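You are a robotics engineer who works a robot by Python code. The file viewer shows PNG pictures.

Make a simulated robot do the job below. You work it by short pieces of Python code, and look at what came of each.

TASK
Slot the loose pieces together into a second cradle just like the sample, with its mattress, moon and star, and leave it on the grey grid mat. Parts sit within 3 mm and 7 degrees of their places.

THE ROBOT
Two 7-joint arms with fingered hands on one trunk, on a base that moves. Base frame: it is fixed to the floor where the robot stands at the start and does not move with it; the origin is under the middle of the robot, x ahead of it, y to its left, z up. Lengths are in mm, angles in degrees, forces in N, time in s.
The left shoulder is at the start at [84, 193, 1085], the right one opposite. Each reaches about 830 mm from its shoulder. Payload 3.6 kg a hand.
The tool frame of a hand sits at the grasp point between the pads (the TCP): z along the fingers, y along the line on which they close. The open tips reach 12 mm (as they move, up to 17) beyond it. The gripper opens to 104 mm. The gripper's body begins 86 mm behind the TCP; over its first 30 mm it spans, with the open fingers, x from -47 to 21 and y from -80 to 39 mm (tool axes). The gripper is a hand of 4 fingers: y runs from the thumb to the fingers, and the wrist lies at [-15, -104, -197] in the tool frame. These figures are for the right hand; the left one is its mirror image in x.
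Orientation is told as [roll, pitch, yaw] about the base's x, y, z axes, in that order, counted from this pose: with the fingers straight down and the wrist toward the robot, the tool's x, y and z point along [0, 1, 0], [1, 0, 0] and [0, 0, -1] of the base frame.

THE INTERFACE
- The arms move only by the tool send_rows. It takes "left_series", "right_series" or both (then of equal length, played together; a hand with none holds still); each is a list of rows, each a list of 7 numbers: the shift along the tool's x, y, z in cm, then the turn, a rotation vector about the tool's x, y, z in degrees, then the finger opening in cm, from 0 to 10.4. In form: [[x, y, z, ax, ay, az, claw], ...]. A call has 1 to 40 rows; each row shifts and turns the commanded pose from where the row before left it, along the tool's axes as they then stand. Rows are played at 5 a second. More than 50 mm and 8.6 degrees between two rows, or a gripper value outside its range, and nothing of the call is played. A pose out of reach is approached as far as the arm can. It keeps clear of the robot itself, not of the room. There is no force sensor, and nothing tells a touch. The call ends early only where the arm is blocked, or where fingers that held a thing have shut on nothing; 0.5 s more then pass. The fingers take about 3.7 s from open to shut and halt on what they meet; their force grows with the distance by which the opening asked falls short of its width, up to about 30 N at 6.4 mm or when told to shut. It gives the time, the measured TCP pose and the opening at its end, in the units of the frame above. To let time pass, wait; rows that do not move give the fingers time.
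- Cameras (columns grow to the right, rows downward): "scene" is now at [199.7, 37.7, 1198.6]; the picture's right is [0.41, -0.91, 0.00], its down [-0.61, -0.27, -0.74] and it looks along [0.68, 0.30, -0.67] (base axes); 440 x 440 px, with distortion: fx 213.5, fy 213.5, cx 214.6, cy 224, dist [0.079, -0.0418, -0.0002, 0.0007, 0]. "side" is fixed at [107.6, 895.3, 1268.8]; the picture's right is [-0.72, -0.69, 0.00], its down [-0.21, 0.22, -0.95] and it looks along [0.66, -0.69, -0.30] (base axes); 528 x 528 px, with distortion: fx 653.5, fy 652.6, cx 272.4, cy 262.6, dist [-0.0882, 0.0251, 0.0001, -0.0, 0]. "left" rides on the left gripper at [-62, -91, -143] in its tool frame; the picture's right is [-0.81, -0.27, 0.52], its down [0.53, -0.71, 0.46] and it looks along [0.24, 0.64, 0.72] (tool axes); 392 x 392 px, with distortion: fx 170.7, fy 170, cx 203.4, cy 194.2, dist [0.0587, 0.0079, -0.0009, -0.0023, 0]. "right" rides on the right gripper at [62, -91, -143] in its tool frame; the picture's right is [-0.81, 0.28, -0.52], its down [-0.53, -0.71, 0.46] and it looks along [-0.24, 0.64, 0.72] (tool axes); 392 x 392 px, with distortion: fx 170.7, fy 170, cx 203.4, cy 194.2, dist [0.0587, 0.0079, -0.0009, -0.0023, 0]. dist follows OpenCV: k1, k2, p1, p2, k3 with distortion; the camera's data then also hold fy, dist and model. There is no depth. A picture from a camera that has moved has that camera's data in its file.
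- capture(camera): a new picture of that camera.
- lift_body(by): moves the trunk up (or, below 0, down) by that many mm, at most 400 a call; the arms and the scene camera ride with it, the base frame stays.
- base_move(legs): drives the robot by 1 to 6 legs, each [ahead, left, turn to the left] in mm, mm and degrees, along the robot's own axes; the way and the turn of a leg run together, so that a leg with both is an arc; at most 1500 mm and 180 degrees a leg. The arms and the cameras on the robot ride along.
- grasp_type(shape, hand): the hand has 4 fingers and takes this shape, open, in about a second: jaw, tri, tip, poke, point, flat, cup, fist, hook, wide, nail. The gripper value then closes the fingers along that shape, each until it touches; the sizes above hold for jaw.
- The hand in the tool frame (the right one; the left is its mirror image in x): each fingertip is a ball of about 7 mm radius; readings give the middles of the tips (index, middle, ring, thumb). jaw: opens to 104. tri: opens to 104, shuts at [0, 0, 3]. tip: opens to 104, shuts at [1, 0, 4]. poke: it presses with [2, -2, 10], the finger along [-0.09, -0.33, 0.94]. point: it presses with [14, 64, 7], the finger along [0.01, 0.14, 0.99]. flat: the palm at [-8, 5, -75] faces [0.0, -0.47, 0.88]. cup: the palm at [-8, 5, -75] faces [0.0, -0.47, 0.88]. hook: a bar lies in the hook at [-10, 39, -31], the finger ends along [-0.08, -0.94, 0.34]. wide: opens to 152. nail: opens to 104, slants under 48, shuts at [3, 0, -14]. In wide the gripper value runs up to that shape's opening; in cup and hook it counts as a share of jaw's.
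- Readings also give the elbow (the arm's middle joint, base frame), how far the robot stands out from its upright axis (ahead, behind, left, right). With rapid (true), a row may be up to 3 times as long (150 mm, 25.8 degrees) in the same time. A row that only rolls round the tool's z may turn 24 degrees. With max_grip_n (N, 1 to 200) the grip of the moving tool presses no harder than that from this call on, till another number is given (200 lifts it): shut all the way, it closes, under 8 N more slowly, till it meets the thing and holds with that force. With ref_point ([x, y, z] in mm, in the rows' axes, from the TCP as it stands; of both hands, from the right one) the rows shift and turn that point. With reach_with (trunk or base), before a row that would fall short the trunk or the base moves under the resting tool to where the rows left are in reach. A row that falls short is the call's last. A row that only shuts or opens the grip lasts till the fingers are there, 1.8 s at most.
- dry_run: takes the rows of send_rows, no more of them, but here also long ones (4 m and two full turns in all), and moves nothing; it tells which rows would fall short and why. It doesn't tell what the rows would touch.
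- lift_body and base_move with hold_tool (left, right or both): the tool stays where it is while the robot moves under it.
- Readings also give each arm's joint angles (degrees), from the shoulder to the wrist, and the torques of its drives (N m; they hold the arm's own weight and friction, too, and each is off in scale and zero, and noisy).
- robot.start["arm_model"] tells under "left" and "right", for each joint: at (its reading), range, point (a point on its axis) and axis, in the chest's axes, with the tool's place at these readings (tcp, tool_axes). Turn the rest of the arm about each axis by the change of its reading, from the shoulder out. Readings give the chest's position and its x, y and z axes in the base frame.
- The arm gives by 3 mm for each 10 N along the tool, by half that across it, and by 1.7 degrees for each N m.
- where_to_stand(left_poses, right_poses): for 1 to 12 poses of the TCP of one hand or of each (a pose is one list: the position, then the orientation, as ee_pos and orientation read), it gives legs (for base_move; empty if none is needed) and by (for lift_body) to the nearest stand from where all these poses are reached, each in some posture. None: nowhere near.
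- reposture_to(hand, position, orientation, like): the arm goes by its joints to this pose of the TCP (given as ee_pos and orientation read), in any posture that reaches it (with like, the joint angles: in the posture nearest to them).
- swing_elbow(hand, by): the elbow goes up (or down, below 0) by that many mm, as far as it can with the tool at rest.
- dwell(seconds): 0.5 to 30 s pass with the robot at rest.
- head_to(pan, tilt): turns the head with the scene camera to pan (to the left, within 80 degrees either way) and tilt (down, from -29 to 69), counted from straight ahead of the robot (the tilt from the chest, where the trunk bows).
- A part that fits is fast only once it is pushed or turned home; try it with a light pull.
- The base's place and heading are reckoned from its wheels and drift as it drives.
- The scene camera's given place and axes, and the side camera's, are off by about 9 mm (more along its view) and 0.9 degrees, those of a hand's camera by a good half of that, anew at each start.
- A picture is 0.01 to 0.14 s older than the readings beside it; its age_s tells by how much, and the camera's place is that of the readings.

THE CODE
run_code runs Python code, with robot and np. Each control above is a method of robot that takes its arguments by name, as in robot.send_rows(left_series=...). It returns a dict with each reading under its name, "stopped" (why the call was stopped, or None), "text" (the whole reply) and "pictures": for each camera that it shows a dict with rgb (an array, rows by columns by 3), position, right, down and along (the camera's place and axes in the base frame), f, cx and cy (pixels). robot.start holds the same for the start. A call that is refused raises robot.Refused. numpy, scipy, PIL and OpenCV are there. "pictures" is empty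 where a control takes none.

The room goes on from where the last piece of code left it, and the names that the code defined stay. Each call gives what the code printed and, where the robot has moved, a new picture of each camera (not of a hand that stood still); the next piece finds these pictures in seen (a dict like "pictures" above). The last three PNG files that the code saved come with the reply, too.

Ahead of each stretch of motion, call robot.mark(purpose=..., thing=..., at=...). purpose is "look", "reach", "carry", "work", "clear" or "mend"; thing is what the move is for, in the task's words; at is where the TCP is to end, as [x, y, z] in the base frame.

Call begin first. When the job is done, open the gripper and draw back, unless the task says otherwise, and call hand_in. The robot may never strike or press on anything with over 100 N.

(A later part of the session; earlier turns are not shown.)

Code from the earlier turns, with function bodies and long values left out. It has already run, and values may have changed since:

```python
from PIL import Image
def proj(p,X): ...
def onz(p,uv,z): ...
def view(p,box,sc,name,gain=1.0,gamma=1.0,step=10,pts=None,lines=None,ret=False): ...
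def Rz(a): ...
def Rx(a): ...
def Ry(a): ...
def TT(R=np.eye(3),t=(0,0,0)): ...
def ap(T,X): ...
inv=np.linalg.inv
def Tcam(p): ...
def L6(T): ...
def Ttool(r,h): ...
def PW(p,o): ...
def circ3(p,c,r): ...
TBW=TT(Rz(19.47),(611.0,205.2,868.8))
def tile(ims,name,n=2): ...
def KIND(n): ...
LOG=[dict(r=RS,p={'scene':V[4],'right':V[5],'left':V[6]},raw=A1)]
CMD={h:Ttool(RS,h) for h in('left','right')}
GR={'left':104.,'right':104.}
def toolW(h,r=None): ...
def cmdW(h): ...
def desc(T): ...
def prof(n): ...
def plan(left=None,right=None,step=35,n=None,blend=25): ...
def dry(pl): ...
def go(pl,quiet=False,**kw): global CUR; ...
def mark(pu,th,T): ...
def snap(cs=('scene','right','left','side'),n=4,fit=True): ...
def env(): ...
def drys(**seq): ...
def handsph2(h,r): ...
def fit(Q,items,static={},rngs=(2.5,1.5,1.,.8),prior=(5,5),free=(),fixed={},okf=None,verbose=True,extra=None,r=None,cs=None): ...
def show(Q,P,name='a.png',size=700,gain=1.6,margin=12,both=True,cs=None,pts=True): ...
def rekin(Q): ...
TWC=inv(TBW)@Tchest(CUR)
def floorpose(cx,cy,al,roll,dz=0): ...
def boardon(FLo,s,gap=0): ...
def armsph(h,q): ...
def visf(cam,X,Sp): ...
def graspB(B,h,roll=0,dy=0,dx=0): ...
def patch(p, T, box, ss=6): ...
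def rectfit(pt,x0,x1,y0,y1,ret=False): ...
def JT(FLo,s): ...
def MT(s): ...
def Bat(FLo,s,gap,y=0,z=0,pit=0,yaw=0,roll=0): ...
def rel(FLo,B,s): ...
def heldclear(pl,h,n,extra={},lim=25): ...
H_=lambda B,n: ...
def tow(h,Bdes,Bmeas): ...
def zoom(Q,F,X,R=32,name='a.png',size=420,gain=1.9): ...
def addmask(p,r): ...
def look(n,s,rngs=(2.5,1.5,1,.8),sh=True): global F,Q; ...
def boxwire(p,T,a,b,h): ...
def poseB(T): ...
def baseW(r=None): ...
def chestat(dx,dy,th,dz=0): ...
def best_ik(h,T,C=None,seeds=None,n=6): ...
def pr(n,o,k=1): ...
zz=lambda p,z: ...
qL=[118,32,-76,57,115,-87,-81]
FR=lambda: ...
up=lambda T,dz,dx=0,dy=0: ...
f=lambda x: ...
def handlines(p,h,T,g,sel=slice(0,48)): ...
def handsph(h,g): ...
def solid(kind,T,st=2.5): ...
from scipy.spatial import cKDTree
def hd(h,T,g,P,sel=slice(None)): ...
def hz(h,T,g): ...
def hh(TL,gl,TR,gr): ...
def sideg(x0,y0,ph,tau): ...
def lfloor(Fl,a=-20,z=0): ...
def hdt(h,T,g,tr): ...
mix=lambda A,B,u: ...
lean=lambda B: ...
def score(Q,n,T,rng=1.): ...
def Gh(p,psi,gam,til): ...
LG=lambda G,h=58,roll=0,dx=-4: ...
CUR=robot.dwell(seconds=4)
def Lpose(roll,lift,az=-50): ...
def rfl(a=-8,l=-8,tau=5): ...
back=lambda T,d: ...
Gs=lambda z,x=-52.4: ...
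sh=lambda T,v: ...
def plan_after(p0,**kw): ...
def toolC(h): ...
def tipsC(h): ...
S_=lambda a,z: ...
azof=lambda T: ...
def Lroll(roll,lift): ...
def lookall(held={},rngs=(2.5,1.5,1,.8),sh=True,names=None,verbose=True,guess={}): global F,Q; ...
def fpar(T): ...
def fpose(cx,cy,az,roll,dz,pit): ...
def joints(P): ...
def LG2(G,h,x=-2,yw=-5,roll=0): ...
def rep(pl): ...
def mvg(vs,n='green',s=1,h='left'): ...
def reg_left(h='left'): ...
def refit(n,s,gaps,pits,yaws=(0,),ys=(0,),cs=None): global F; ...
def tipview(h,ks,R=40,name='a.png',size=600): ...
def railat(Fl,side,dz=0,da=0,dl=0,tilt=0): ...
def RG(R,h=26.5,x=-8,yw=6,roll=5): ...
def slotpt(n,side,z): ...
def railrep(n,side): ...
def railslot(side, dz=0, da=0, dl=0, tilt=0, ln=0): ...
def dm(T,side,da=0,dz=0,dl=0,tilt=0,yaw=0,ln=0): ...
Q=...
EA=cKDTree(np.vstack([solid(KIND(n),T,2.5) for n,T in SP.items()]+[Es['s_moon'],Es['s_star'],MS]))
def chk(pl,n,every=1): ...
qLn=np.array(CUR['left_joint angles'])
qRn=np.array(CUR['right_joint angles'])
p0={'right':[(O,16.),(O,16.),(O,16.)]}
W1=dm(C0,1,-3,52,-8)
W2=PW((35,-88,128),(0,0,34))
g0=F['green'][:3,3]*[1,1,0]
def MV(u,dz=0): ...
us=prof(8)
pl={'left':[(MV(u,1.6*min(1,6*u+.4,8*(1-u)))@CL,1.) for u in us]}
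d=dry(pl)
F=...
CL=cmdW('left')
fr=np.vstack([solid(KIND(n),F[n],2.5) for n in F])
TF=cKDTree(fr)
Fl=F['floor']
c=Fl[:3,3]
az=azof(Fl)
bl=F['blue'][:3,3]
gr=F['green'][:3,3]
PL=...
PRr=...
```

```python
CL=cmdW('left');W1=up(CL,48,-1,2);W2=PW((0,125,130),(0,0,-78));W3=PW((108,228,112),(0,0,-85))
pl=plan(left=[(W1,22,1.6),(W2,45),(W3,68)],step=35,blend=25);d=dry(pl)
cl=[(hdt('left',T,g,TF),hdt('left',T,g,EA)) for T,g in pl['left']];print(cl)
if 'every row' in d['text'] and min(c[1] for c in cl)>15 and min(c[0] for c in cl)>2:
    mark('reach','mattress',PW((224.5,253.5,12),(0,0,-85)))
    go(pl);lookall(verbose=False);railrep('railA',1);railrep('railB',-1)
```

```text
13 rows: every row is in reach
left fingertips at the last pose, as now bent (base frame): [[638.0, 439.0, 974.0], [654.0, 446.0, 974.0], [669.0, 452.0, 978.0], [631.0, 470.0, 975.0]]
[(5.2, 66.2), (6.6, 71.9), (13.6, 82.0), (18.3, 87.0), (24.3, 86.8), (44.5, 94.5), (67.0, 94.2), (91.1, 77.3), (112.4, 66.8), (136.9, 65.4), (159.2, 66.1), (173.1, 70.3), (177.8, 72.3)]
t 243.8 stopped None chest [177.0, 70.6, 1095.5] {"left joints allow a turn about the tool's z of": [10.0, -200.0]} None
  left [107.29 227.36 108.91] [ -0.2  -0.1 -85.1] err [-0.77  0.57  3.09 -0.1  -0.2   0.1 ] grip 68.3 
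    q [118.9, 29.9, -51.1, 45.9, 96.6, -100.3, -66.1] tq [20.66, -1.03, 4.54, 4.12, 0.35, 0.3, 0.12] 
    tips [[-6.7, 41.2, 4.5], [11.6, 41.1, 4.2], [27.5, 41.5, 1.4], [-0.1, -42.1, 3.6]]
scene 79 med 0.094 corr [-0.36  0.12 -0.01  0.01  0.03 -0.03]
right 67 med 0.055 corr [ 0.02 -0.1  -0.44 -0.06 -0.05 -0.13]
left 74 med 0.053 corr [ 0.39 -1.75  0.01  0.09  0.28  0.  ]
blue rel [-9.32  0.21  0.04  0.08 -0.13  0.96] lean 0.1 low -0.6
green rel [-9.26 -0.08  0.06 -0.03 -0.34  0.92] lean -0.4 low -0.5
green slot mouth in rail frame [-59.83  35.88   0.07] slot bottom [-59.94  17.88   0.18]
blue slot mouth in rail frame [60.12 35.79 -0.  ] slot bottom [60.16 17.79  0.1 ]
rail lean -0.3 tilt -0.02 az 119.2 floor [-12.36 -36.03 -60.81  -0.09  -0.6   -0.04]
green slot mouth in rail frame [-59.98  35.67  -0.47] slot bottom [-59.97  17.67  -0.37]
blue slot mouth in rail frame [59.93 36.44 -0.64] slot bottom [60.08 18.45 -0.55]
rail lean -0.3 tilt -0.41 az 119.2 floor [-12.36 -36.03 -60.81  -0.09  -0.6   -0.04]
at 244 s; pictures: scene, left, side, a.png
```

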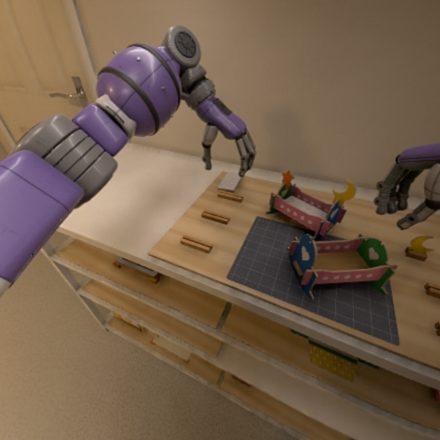

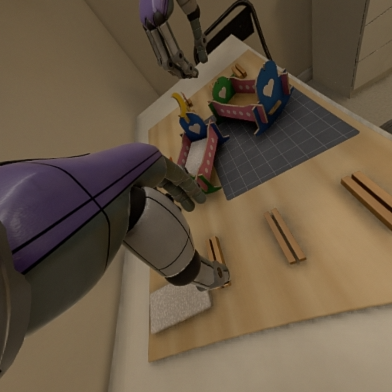

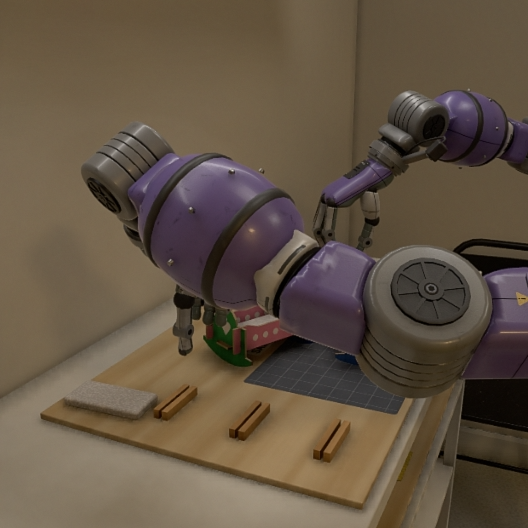

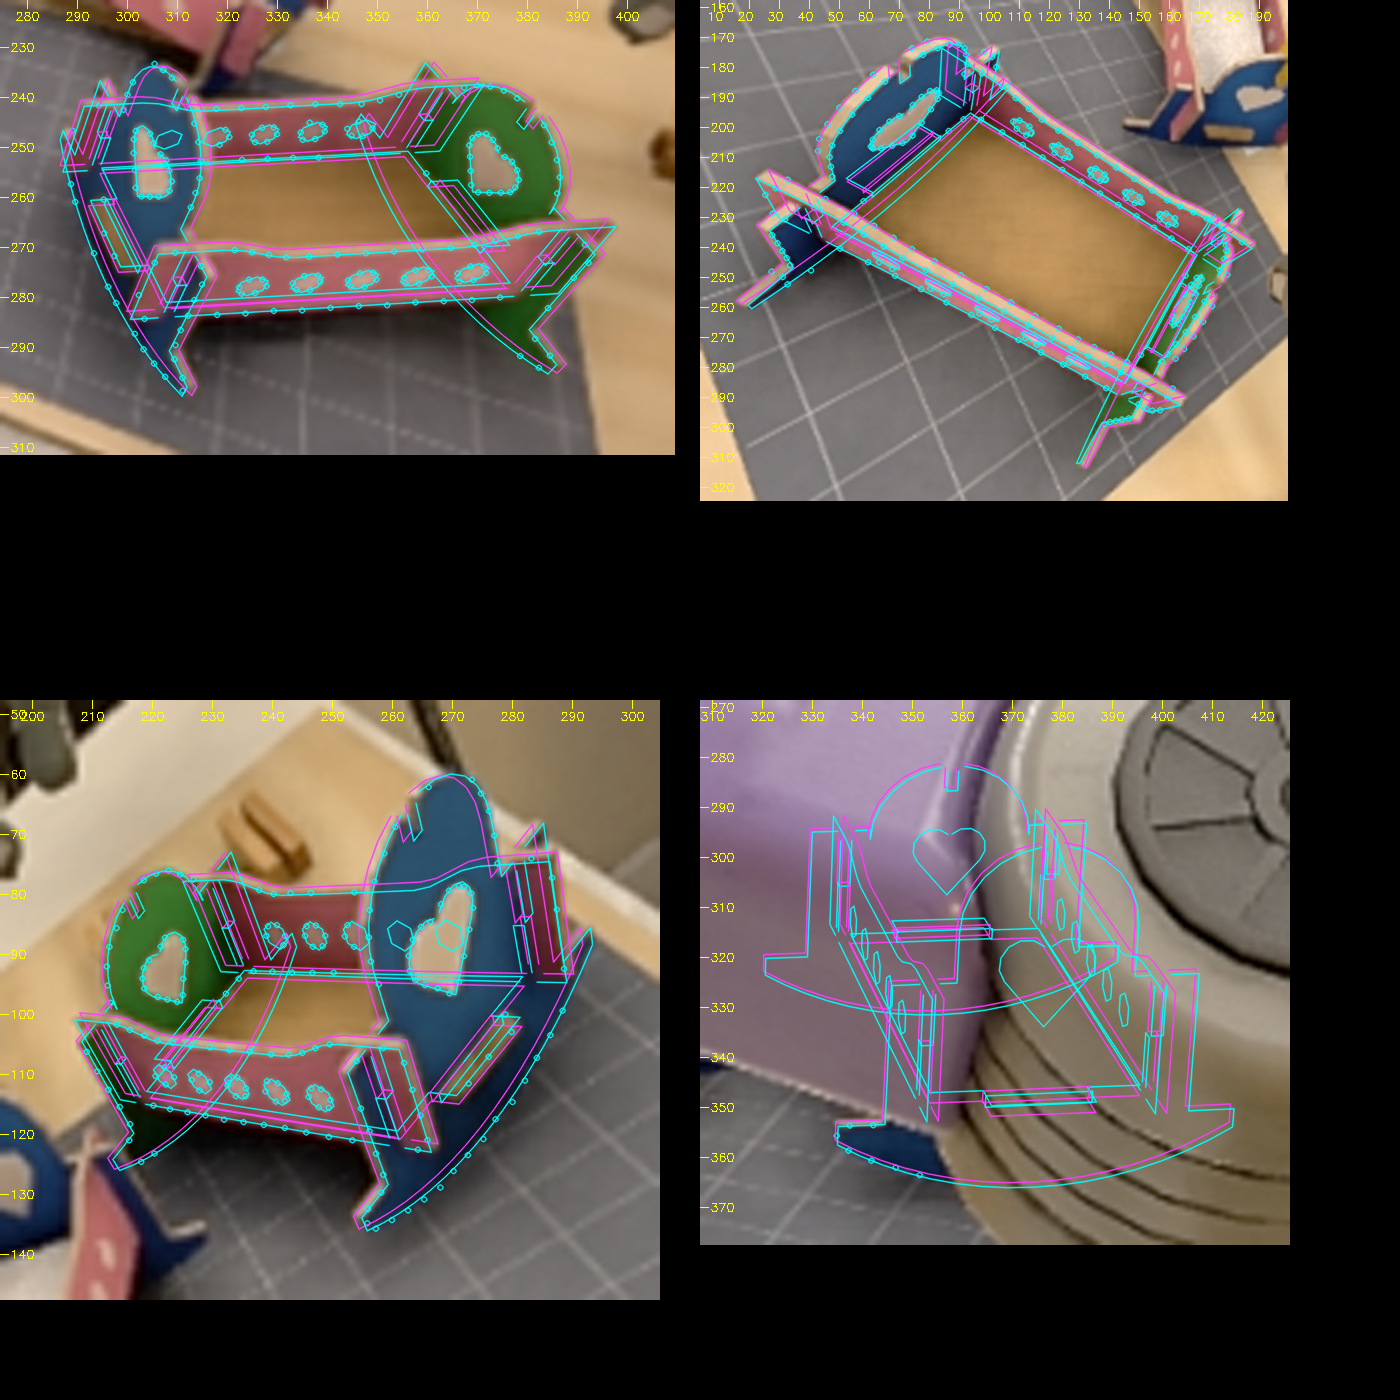

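```python
print([onz(Q['left'],u,-9).round(0) for u in((109,365),(122,250),(134,130))],[onz(Q['side'],u,-9).round(0) for u in((0,412),(130,330))])
a=view(Q['left'],(140,270,230,345),10,'',1.6,.9,ret=True);b=view(Q['side'],(55,365,175,440),10,'',1.6,.9,ret=True)
Image.fromarray(np.hstack([a,b])).save('a.png')
```

```text
[array([[373., 299.,  -9.]]), array([[377., 114.,  -9.]]), array([[ 370., -407.,   -9.]])] [array([[343., 319.,  -9.]]), array([[349.,  39.,  -9.]])]
at 244 s; pictures: none, as the robot has not moved
```

```python
print(a.shape,b.shape)
TM=TT(Rz(5.2),(224.5,253.5,-.4))
a2=view(Q['left'],(140,270,230,345),10,'',1.6,.9,ret=True,lines=boxwire(Q['left'],TM,50,26,10));b2=view(Q['side'],(55,365,175,440),10,'',1.6,.9,ret=True,lines=boxwire(Q['side'],TM,50,26,10))
Image.fromarray(np.vstack([np.hstack([a,b]),np.hstack([a2,b2])])).resize((1680,1200)).save('m.png')
```

```text
(750, 900, 3) (750, 1200, 3)
at 244 s; pictures: m.png
```

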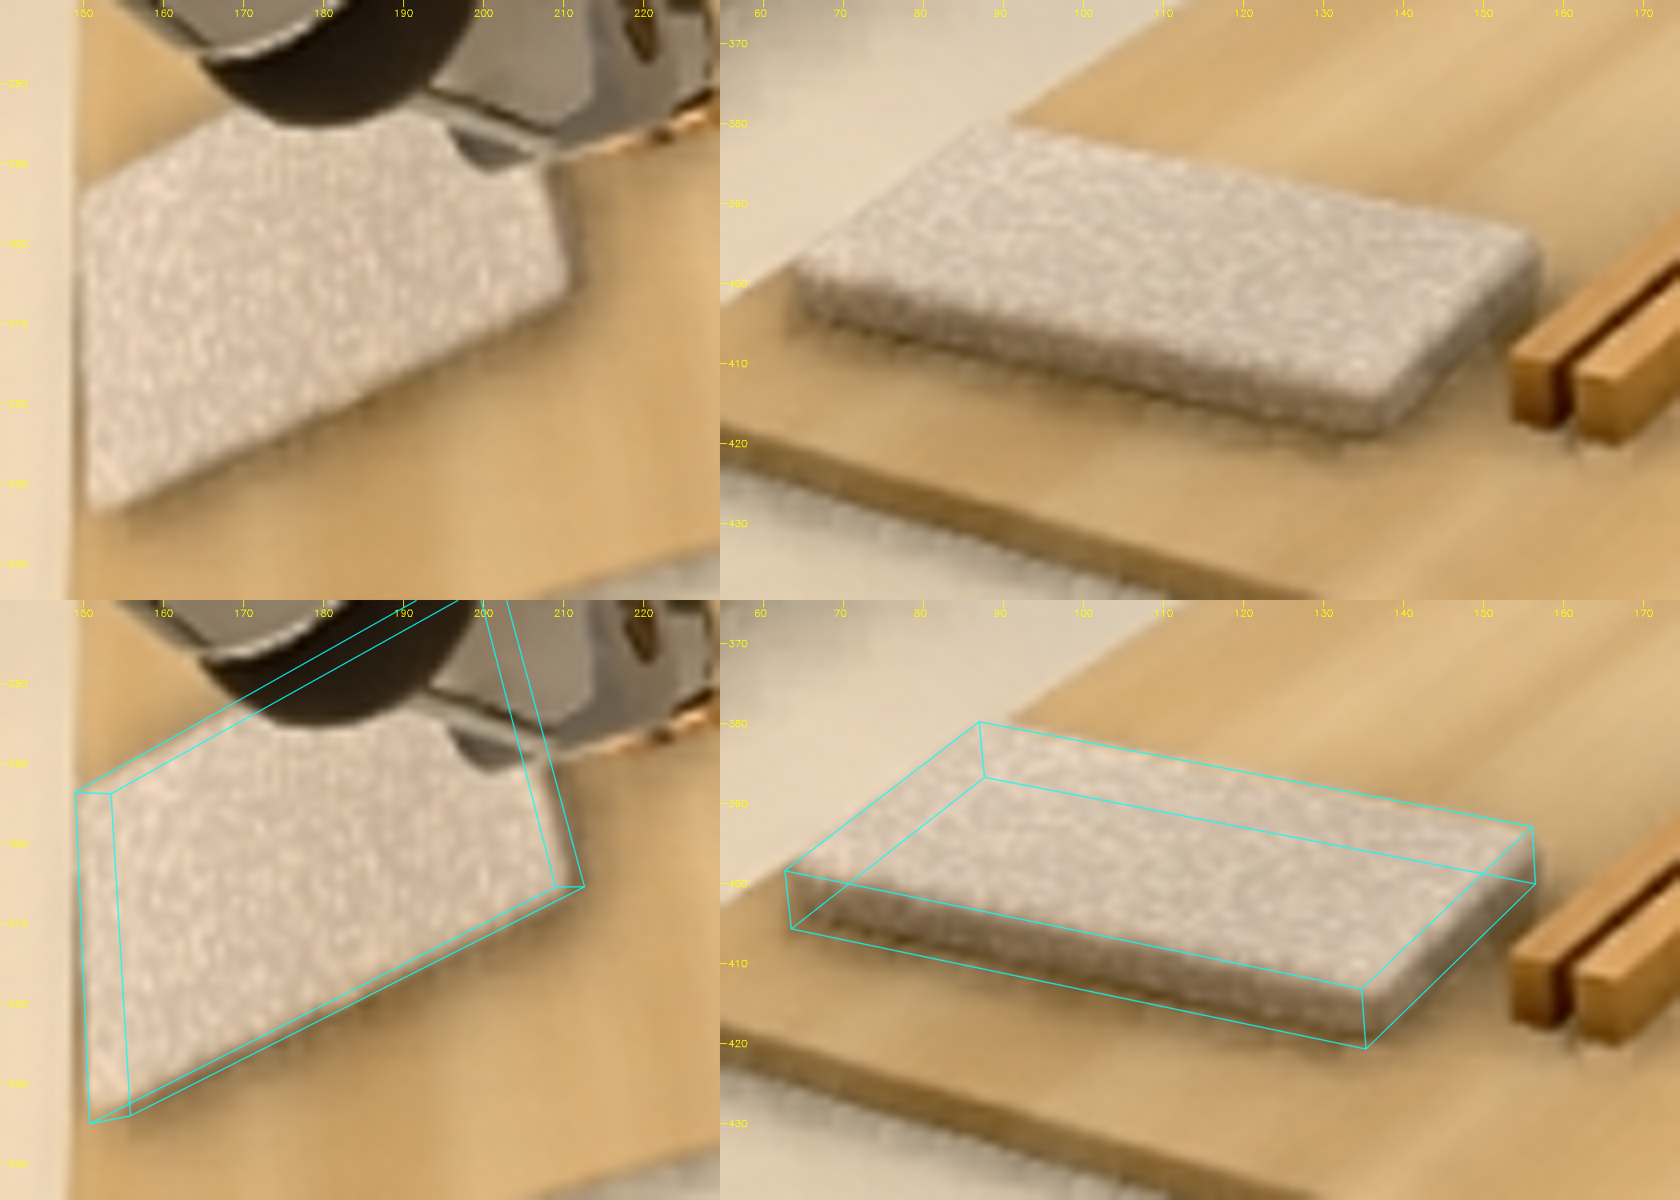

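```python
Qb=Q;CURb=CUR
r=robot.base_move(legs=[[55,15,-16]],hold_tool='left');CUR=r
print(r['stopped'],r['robot x, y, heading'],r['time'],r['chest position']);print(r['text'][:300])
for h in('left','right'): print(h,desc(toolW(h)),r[h+'_joint angles'])
LOG0=LOG;LOG=[]
Q=snap()
for k in('scene','left','right'):
    if Q[k]['ng']: print(k,L6(Tcam(Q[k])@inv(Q[k]['kin'])),'before',L6(Tcam(Qb[k])@inv(Qb[k]['kin'])))
```

```text
None [162.9, 74.1, 3.7] 246.6 [230.4, 77.3, 1095.5]
time: 246.6
left_ee_pos: [637.8, 454.9, 978.3]
left_orientation: [-0.2, 0.2, -65.8]
left_grip_width: 68.2
left_shape: jaw
left_fingertips: [[-6.7, 41.2, 4.5], [11.6, 41.1, 4.2], [27.5, 41.5, 1.4], [-0.1, -42.1, 3.6]]
left_joint angles: [100.4, 68.3, -40.7, 85.7, 109.3, -94.5, -49.6]
left_joint torqu
left [107.   227.15 110.41] [ -0.2   0.2 -85.3] [100.4, 68.3, -40.7, 85.7, 109.3, -94.5, -49.6]
right [  38.51 -231.93  127.41] [-0.1  0.  17.7] [135.6, 47.9, -85.8, 105.4, -94.8, 67.0, -152.9]
scene 78 med 0.084 corr [-1.61  0.95 -2.2   0.09 -0.02 -0.12]
right 29 med 0.055 corr [-0.62  0.08  0.12 -0.07 -0.22 -0.18]
left 74 med 0.056 corr [-0.39  0.68 -0.88 -0.    0.2  -0.05]
scene [-1.92  1.34  1.2  -0.06 -0.1   0.1 ] before [ 0.09 -0.03  0.06  0.1  -0.09  0.08]
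left [-0.68  1.36  0.24  0.08  0.19 -0.05] before [-3.06 -0.93  0.5   0.05  0.19 -0.18]
right [-1.9   0.37 -0.82 -0.05  0.21  0.19] before [-0.58 -0.47 -0.06  0.    0.16  0.06]
at 247 s; pictures: scene, right, side
```

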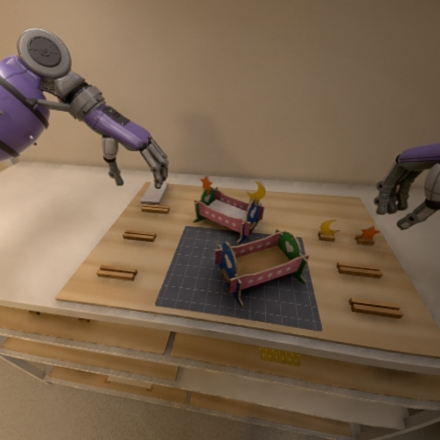

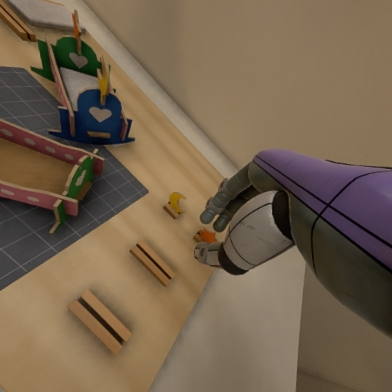

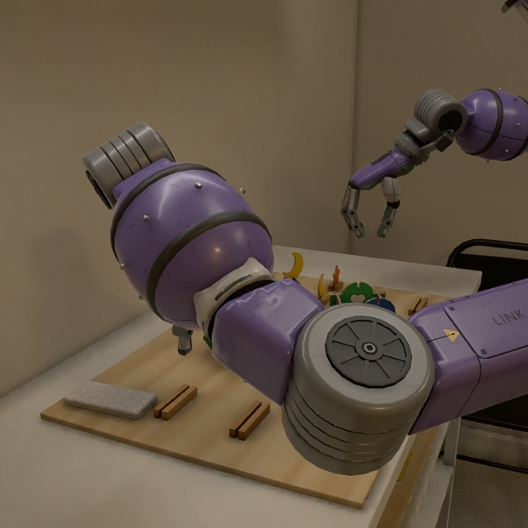

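```python
TBW_old=TBW.copy();TBW=TBW@inv(TT(Rz(.06),(-1.6,1.2,0)))
mark('reach','mattress',PW((224.5,253.5,12),(0,0,-85)))
r=robot.grasp_type(shape='tri',hand='left');CUR=r
for h in('left','right'): CMD[h]=Ttool(r,h)
GR['left']=104.
TWC=inv(TBW)@TT(np.array(r['chest axes']).T,r['chest position'])
print(r['left_grip_width'],r['left_fingertips'],r['left_shape'],r['time']);print(desc(toolW('left')))
pr('chk',best_ik('left',toolW('left'),TWC,[np.array(r['left_joint angles'])]))
Q=snap();view(Q['left'],(0,0,392,392),2.5,'a.png',1.4,.85,step=20)
GM=TM@PW((-1,0,12.7),(0,0,-92))
print(desc(GM))
pl=plan(left=[(up(GM,60,-15,-3),78),(up(GM,20),70,1.5)],step=28,blend=25);d=dry(pl)
Fl=F['floor'];c=Fl[:3,3];az=azof(Fl)
drys(left=[GM,up(GM,60),PW((100,215,110),(0,0,-100)),PW((10,110,135),(0,0,-125)),PW((c[0],c[1],135),(0,0,az-92)),PW((c[0],c[1],69),(0,0,az-92))])
```

```text
96.5 [[-7.8, 58.7, 3.0], [9.3, 59.1, 3.3], [25.0, -7.6, -52.0], [-0.2, -58.2, 1.2]] tri 247.5
[105.67 228.7  110.31] [ -0.2    0.2  -85.24]
chk err 0 m 29 [123.  73. -72.  86. 119. -86. -54.] el [-144.  437.  224.] wr [113. 333. 308.]
scene 78 med 0.08 corr [-0.53  0.13 -1.22  0.11  0.02 -0.08]
right 29 med 0.049 corr [ 0.28  0.98 -0.43 -0.14 -0.18 -0.04]
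left 73 med 0.059 corr [-2.02  0.63  0.25  0.01  0.19 -0.  ]
[223.5  253.41  12.3 ] [  0.    0.  -86.8]
10 rows: every row is in reach
left fingertips at the last pose, as now bent (base frame): [[756.0, 460.0, 897.0], [772.0, 466.0, 896.0], [761.0, 533.0, 955.0], [718.0, 572.0, 899.0]]
    every row is in reach
at 248 s; pictures: scene, left, side, a.png
```

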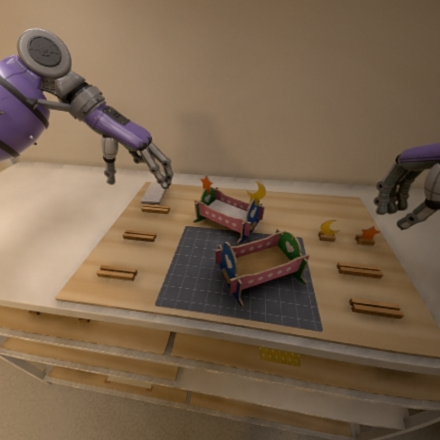

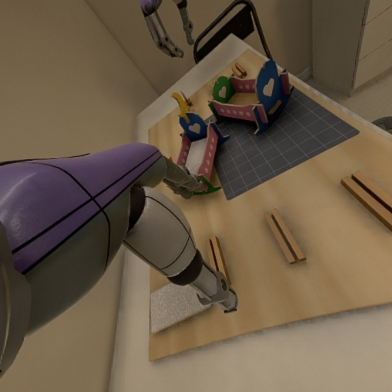

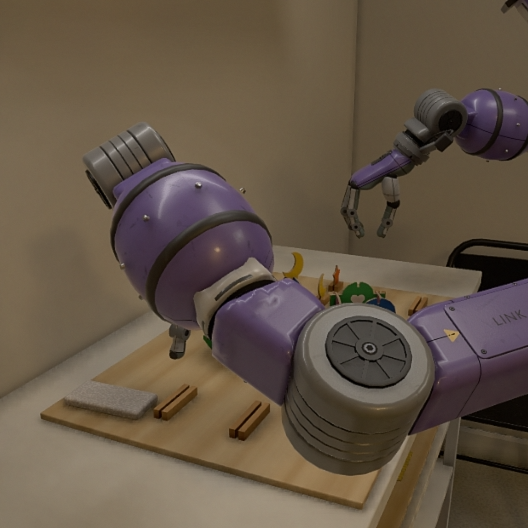

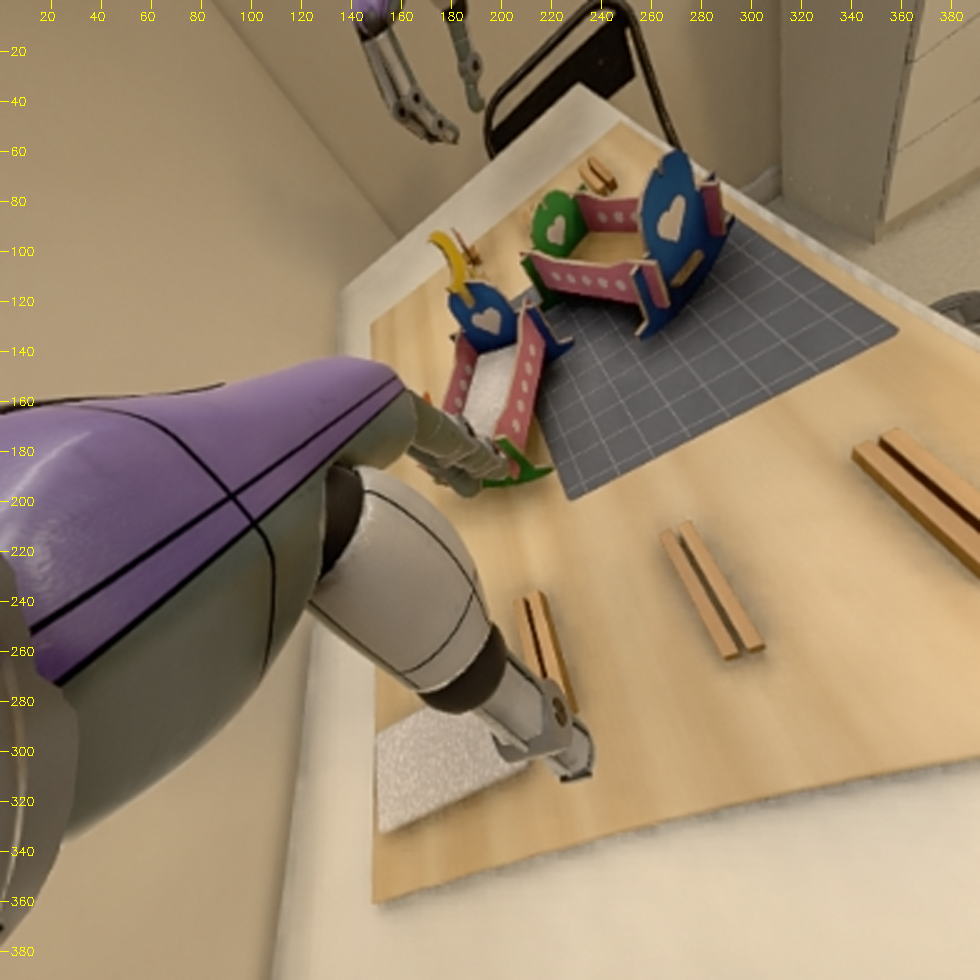

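```python
go(pl);Q=snap()
print(ap(inv(TM),tipsC('left')).round(1))
def mview(T,ks=('left','side','scene'),R=75,name='m.png',size=640,h='left',lines=True):
    a=[];b=[];tp=tipsC(h)
    for k in ks:
        p=Q[k];X=T[:3,3];c=proj(p,X)[0];rad=R*p['f']/np.linalg.norm(X-p['position'])*(1+((c-p['cx'])**2).sum()/p['f']**2*.6)
        for L,ln in((a,None),(b,boxwire(p,T,50,26,10)+[(circ3(p,t,7),(255,0,255)) for t in tp[[0,1,3]]])):
            im=view(p,(c[0]-rad,c[1]-rad,c[0]+rad,c[1]+rad),size/2/rad,'',1.7,.8,lines=ln,ret=True)[:size,:size];o=np.zeros((size,size,3),np.uint8);o[:im.shape[0],:im.shape[1]]=im;L.append(o)
    tile(a+b,name,len(a))
mview(TM)
```

```text
t 250.4 stopped None chest [230.7, 77.7, 1095.5] {"left joints allow a turn about the tool's z of": [0.0, -200.0]} None
  left [221.94 252.24  31.91] [ -0.1   -0.   -86.94] err [-1.63  1.08  0.39  0.   -0.1   0.14] grip 71.2 
    q [112.9, 43.9, -46.7, 31.1, 92.3, -98.8, -83.6] tq [17.9, 1.56, 3.8, 4.68, 0.44, 0.06, 0.15] 
    tips [[-9.0, 44.6, 5.6], [7.2, 40.9, 3.9], [25.8, -7.1, -56.3], [-0.2, -41.7, 2.7]]
scene 78 med 0.077 corr [-0.61  0.12 -1.25  0.1   0.02 -0.08]
right 29 med 0.054 corr [ 0.25  0.92 -0.45 -0.15 -0.18 -0.04]
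left 48 med 0.039 corr [-0.99 -0.14  0.52  0.04  0.07  0.05]
[[-12.8 -46.   26.9]
 [  3.6 -42.9  28.5]
 [ 24.2   4.3  88.7]
 [ -0.6  39.9  29.8]]
at 250 s; pictures: scene, left, side, m.png
```

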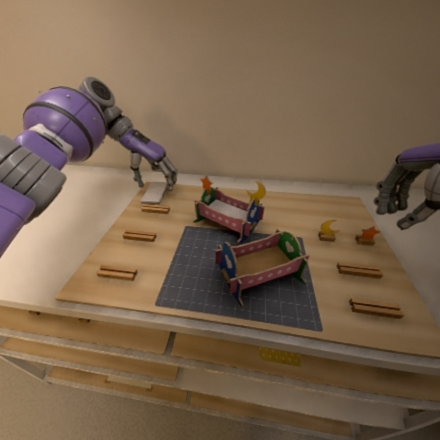

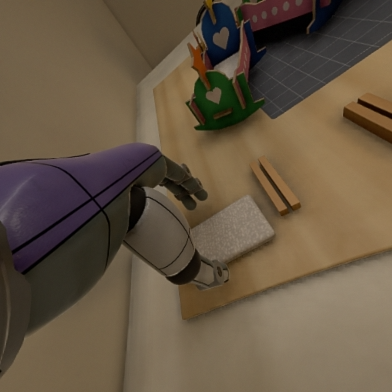

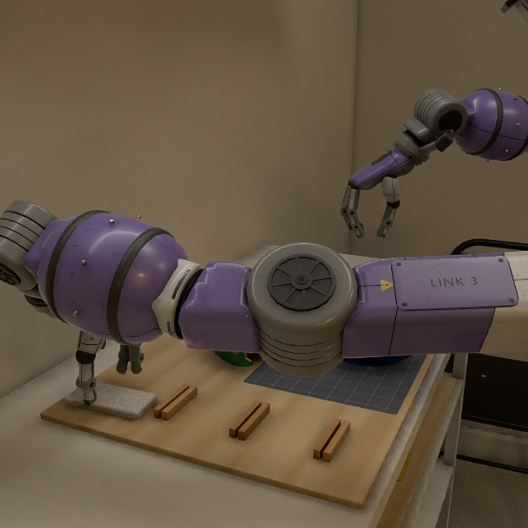

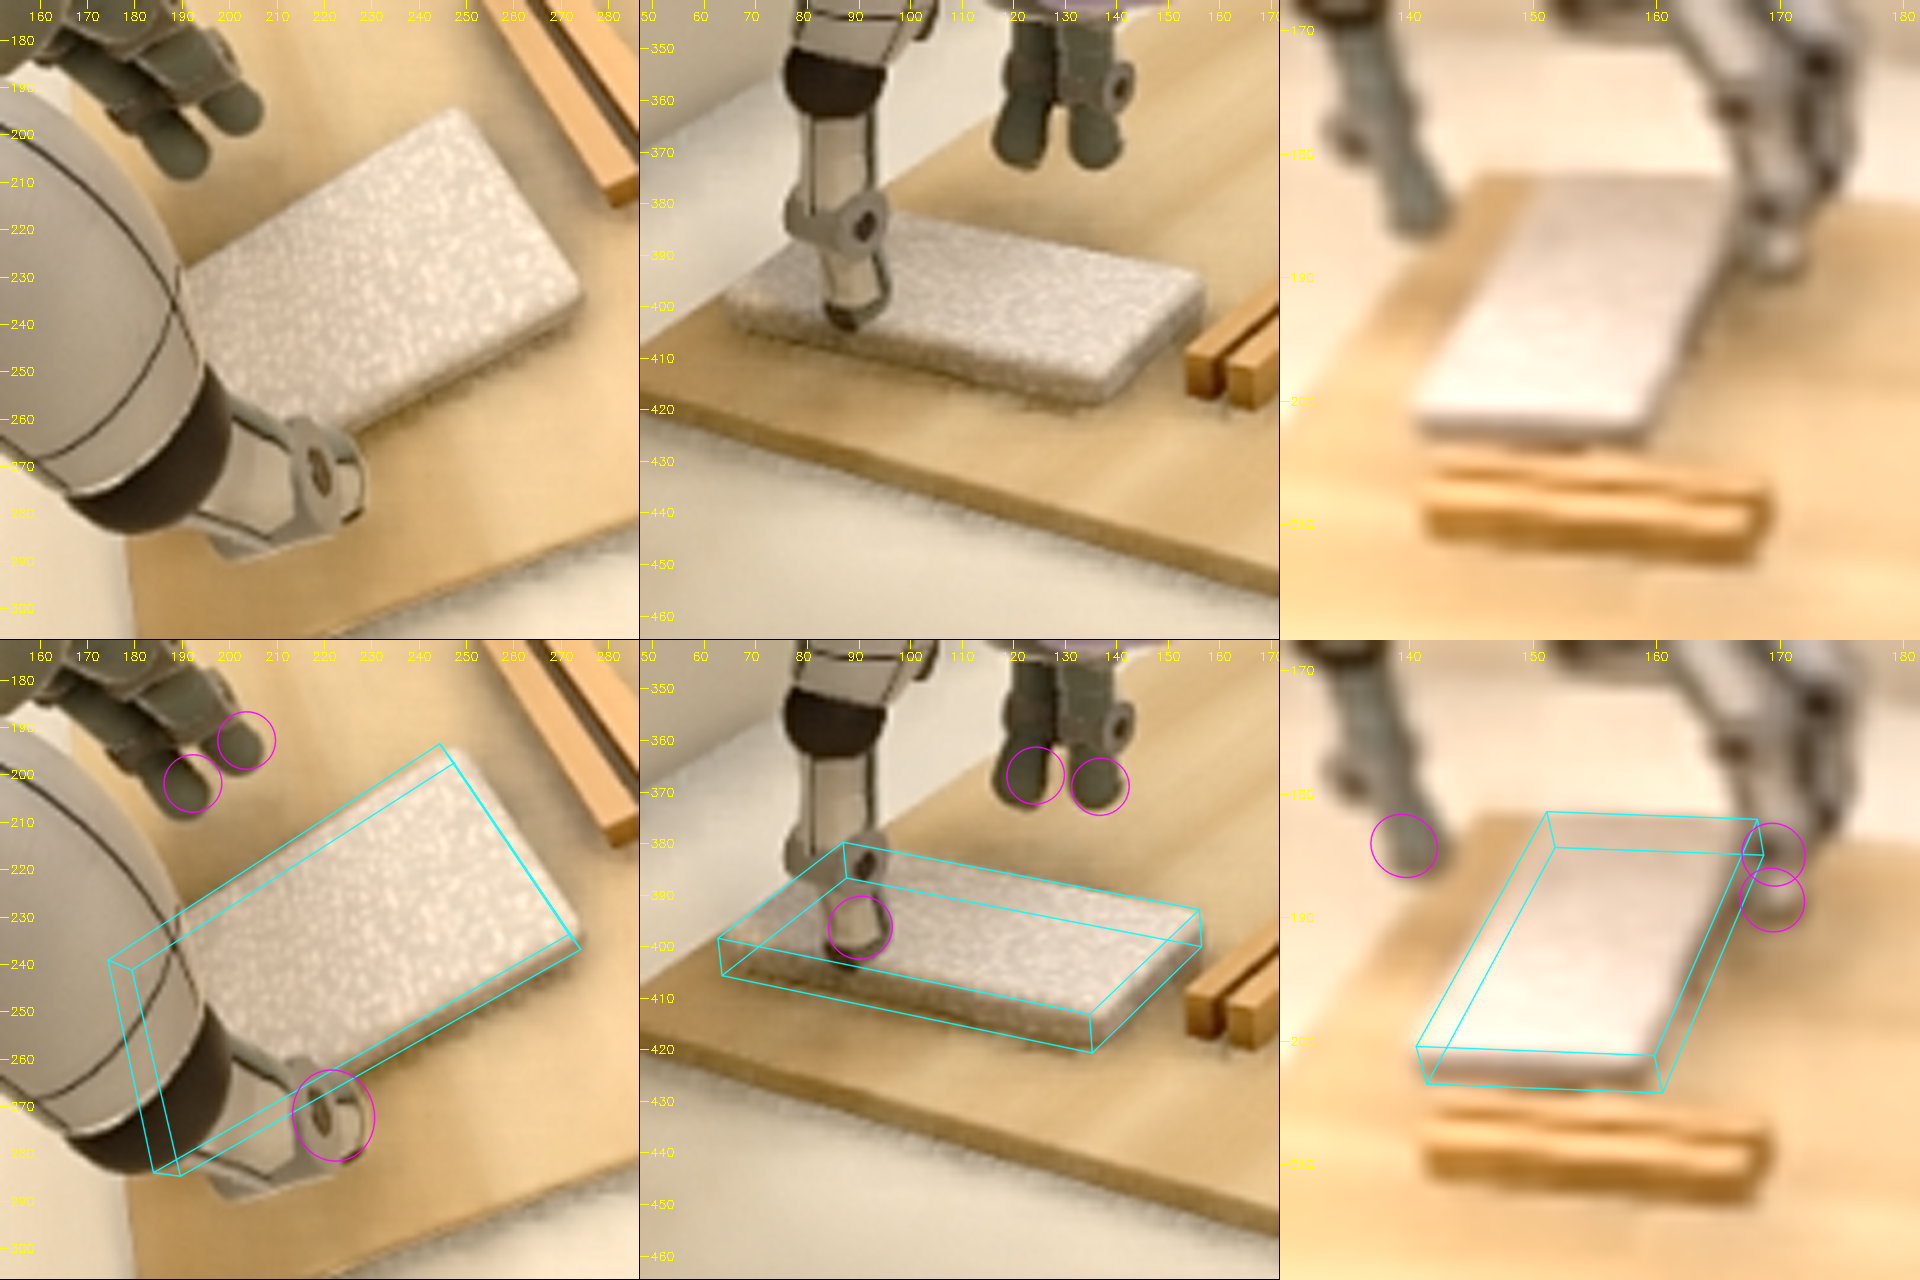

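```python
CL=cmdW('left');S=TT(TM[:3,:3],CL[:3,3])
Tg=S@TT(Rx(-.9)@Ry(1.5),(1.3,1.3,-19.2))@inv(S)@CL
print(ap(inv(TM)@Tg@inv(CL),tipsC('left')).round(1))
pl=plan(left=[(Tg,62)],step=8);pl['left']+=[(Tg,62)];d=dry(pl)
if 'every row' in d['text']:
    go(pl);Q=snap();print(ap(inv(TM),tipsC('left')).round(1));mview(TM)
```

```text
[[-11.6 -44.8   8.7]
 [  4.8 -41.7   9.9]
 [ 26.9   6.4  68.7]
 [  0.6  41.1   9.9]]
5 rows: every row is in reach
left fingertips at the last pose, as now bent (base frame): [[750.0, 475.0, 877.0], [765.0, 484.0, 877.0], [763.0, 536.0, 936.0], [725.0, 556.0, 877.0]]
t 251.7 stopped None chest [230.5, 77.5, 1095.5] {"left joints allow a turn about the tool's z of": [0.0, -200.0]} None
  left [224.39 253.18  13.31] [ -1.4   -0.8  -86.94] err [-0.39  1.62 -0.18  0.16  0.07  0.14] grip 63.1 
    q [114.4, 40.5, -47.2, 21.4, 91.1, -98.8, -89.2] tq [17.3, 0.59, 2.86, 4.45, 0.24, 0.01, 0.04] 
    tips [[-8.2, 38.0, 4.1], [9.3, 36.9, 3.9], [24.9, -7.2, -54.7], [-0.4, -39.8, 3.1]]
scene 78 med 0.074 corr [-0.67  0.18 -1.2   0.11  0.03 -0.1 ]
right 29 med 0.054 corr [ 0.25  0.8  -0.73 -0.17 -0.15 -0.06]
left 52 med 0.042 corr [-0.69  0.12 -0.03  0.1   0.2   0.06]
[[-10.  -38.1  10.5]
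 [  7.6 -37.8  10.2]
 [ 26.5   6.4  67.8]
 [  1.   39.3  10.2]]
at 252 s; pictures: scene, left, side, m.png
```

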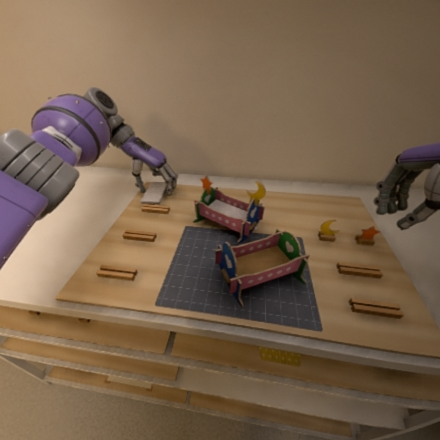

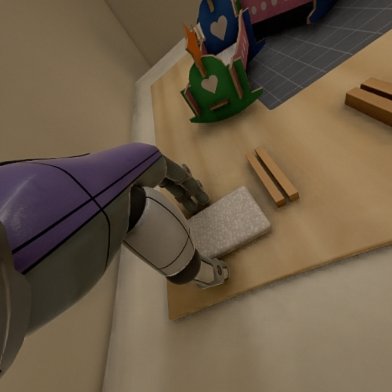

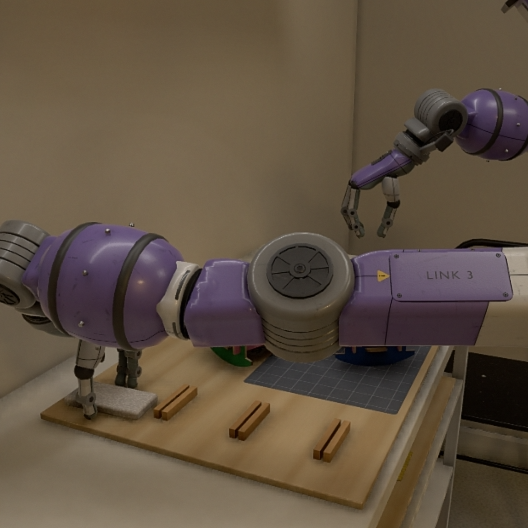

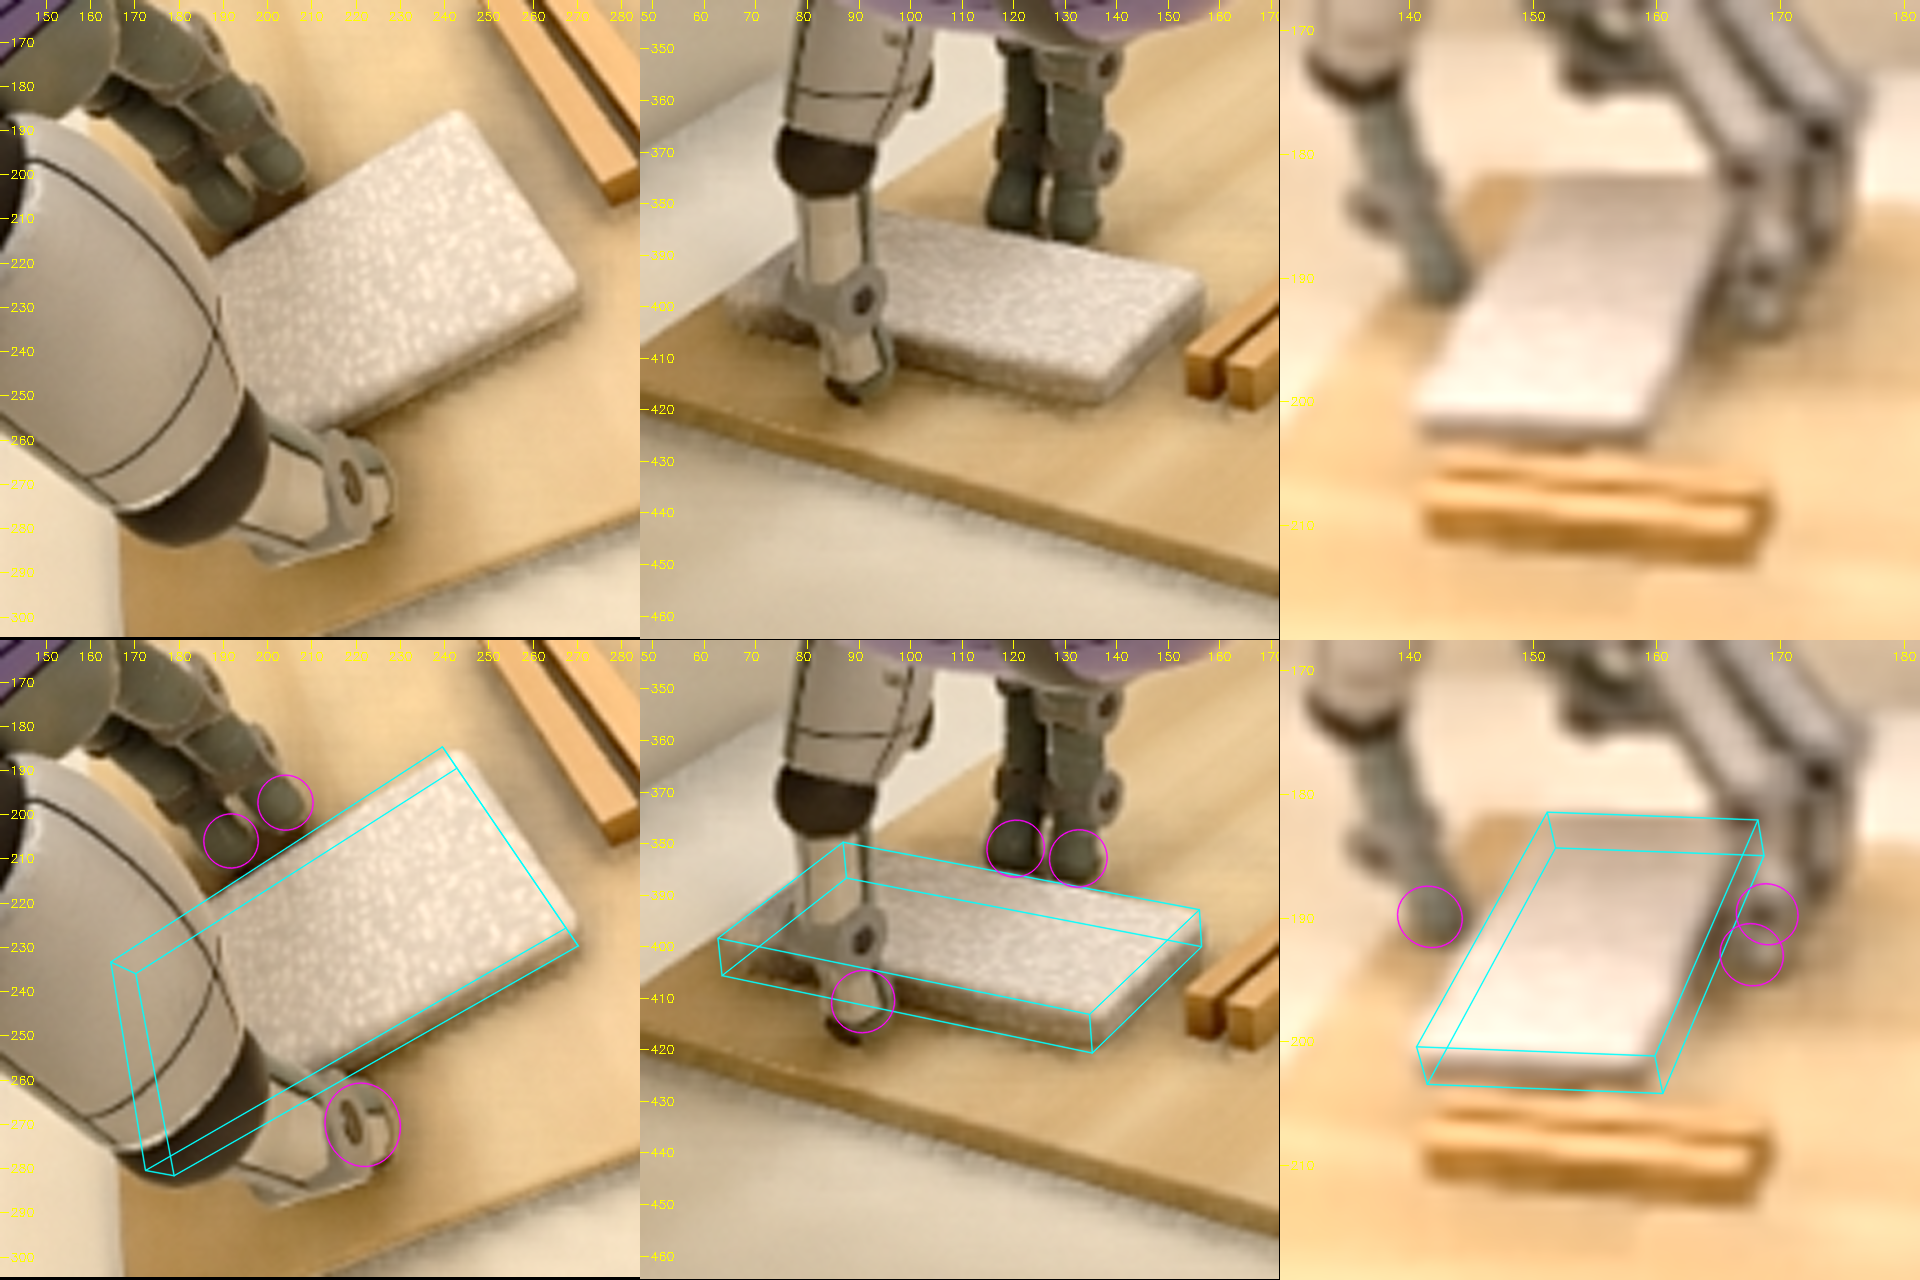

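```python
CL=cmdW('left');S=TT(TM[:3,:3],CL[:3,3])
Tg=S@TT(Rx(.6),(0,-.4,-2.0))@inv(S)@CL
pl={'left':[(Tg,62.)]+[(Tg,48.)]*3};d=dry(pl)
if 'every row' in d['text']:
    go(pl,max_grip_n=4);Q=snap();print(ap(inv(TM),tipsC('left')).round(1));mview(TM)
```

```text
4 rows: every row is in reach
left fingertips at the last pose, as now bent (base frame): [[748.0, 480.0, 875.0], [764.0, 488.0, 875.0], [763.0, 535.0, 933.0], [726.0, 554.0, 875.0]]
t 253.7 stopped None chest [230.3, 77.6, 1095.5] {"left joints allow a turn about the tool's z of": [0.0, -200.0]} None
  left [224.34 254.26  12.41] [ -1.3   -0.1  -86.94] err [-0.42  0.15 -1.3   0.26  0.19  0.14] grip 48.6 
    q [114.1, 40.6, -47.4, 22.4, 90.8, -98.6, -88.7] tq [15.11, 0.46, 2.44, 4.1, 0.2, 0.03, 0.09] 
    tips [[-9.7, 29.8, 4.5], [8.4, 29.4, 3.0], [25.1, -6.5, -61.4], [0.3, -34.2, 2.5]]
scene 78 med 0.076 corr [-0.55  0.07 -1.22  0.1   0.02 -0.09]
right 29 med 0.047 corr [ 0.35  1.   -0.43 -0.14 -0.19 -0.04]
left 48 med 0.032 corr [-1.95 -0.16  1.18  0.06  0.05  0.09]
[[ -9.5 -30.2   8.8]
 [  8.7 -30.5   9.9]
 [ 28.2   4.8  73.8]
 [  3.1  33.4  10.4]]
at 254 s; pictures: scene, left, side, m.png
```

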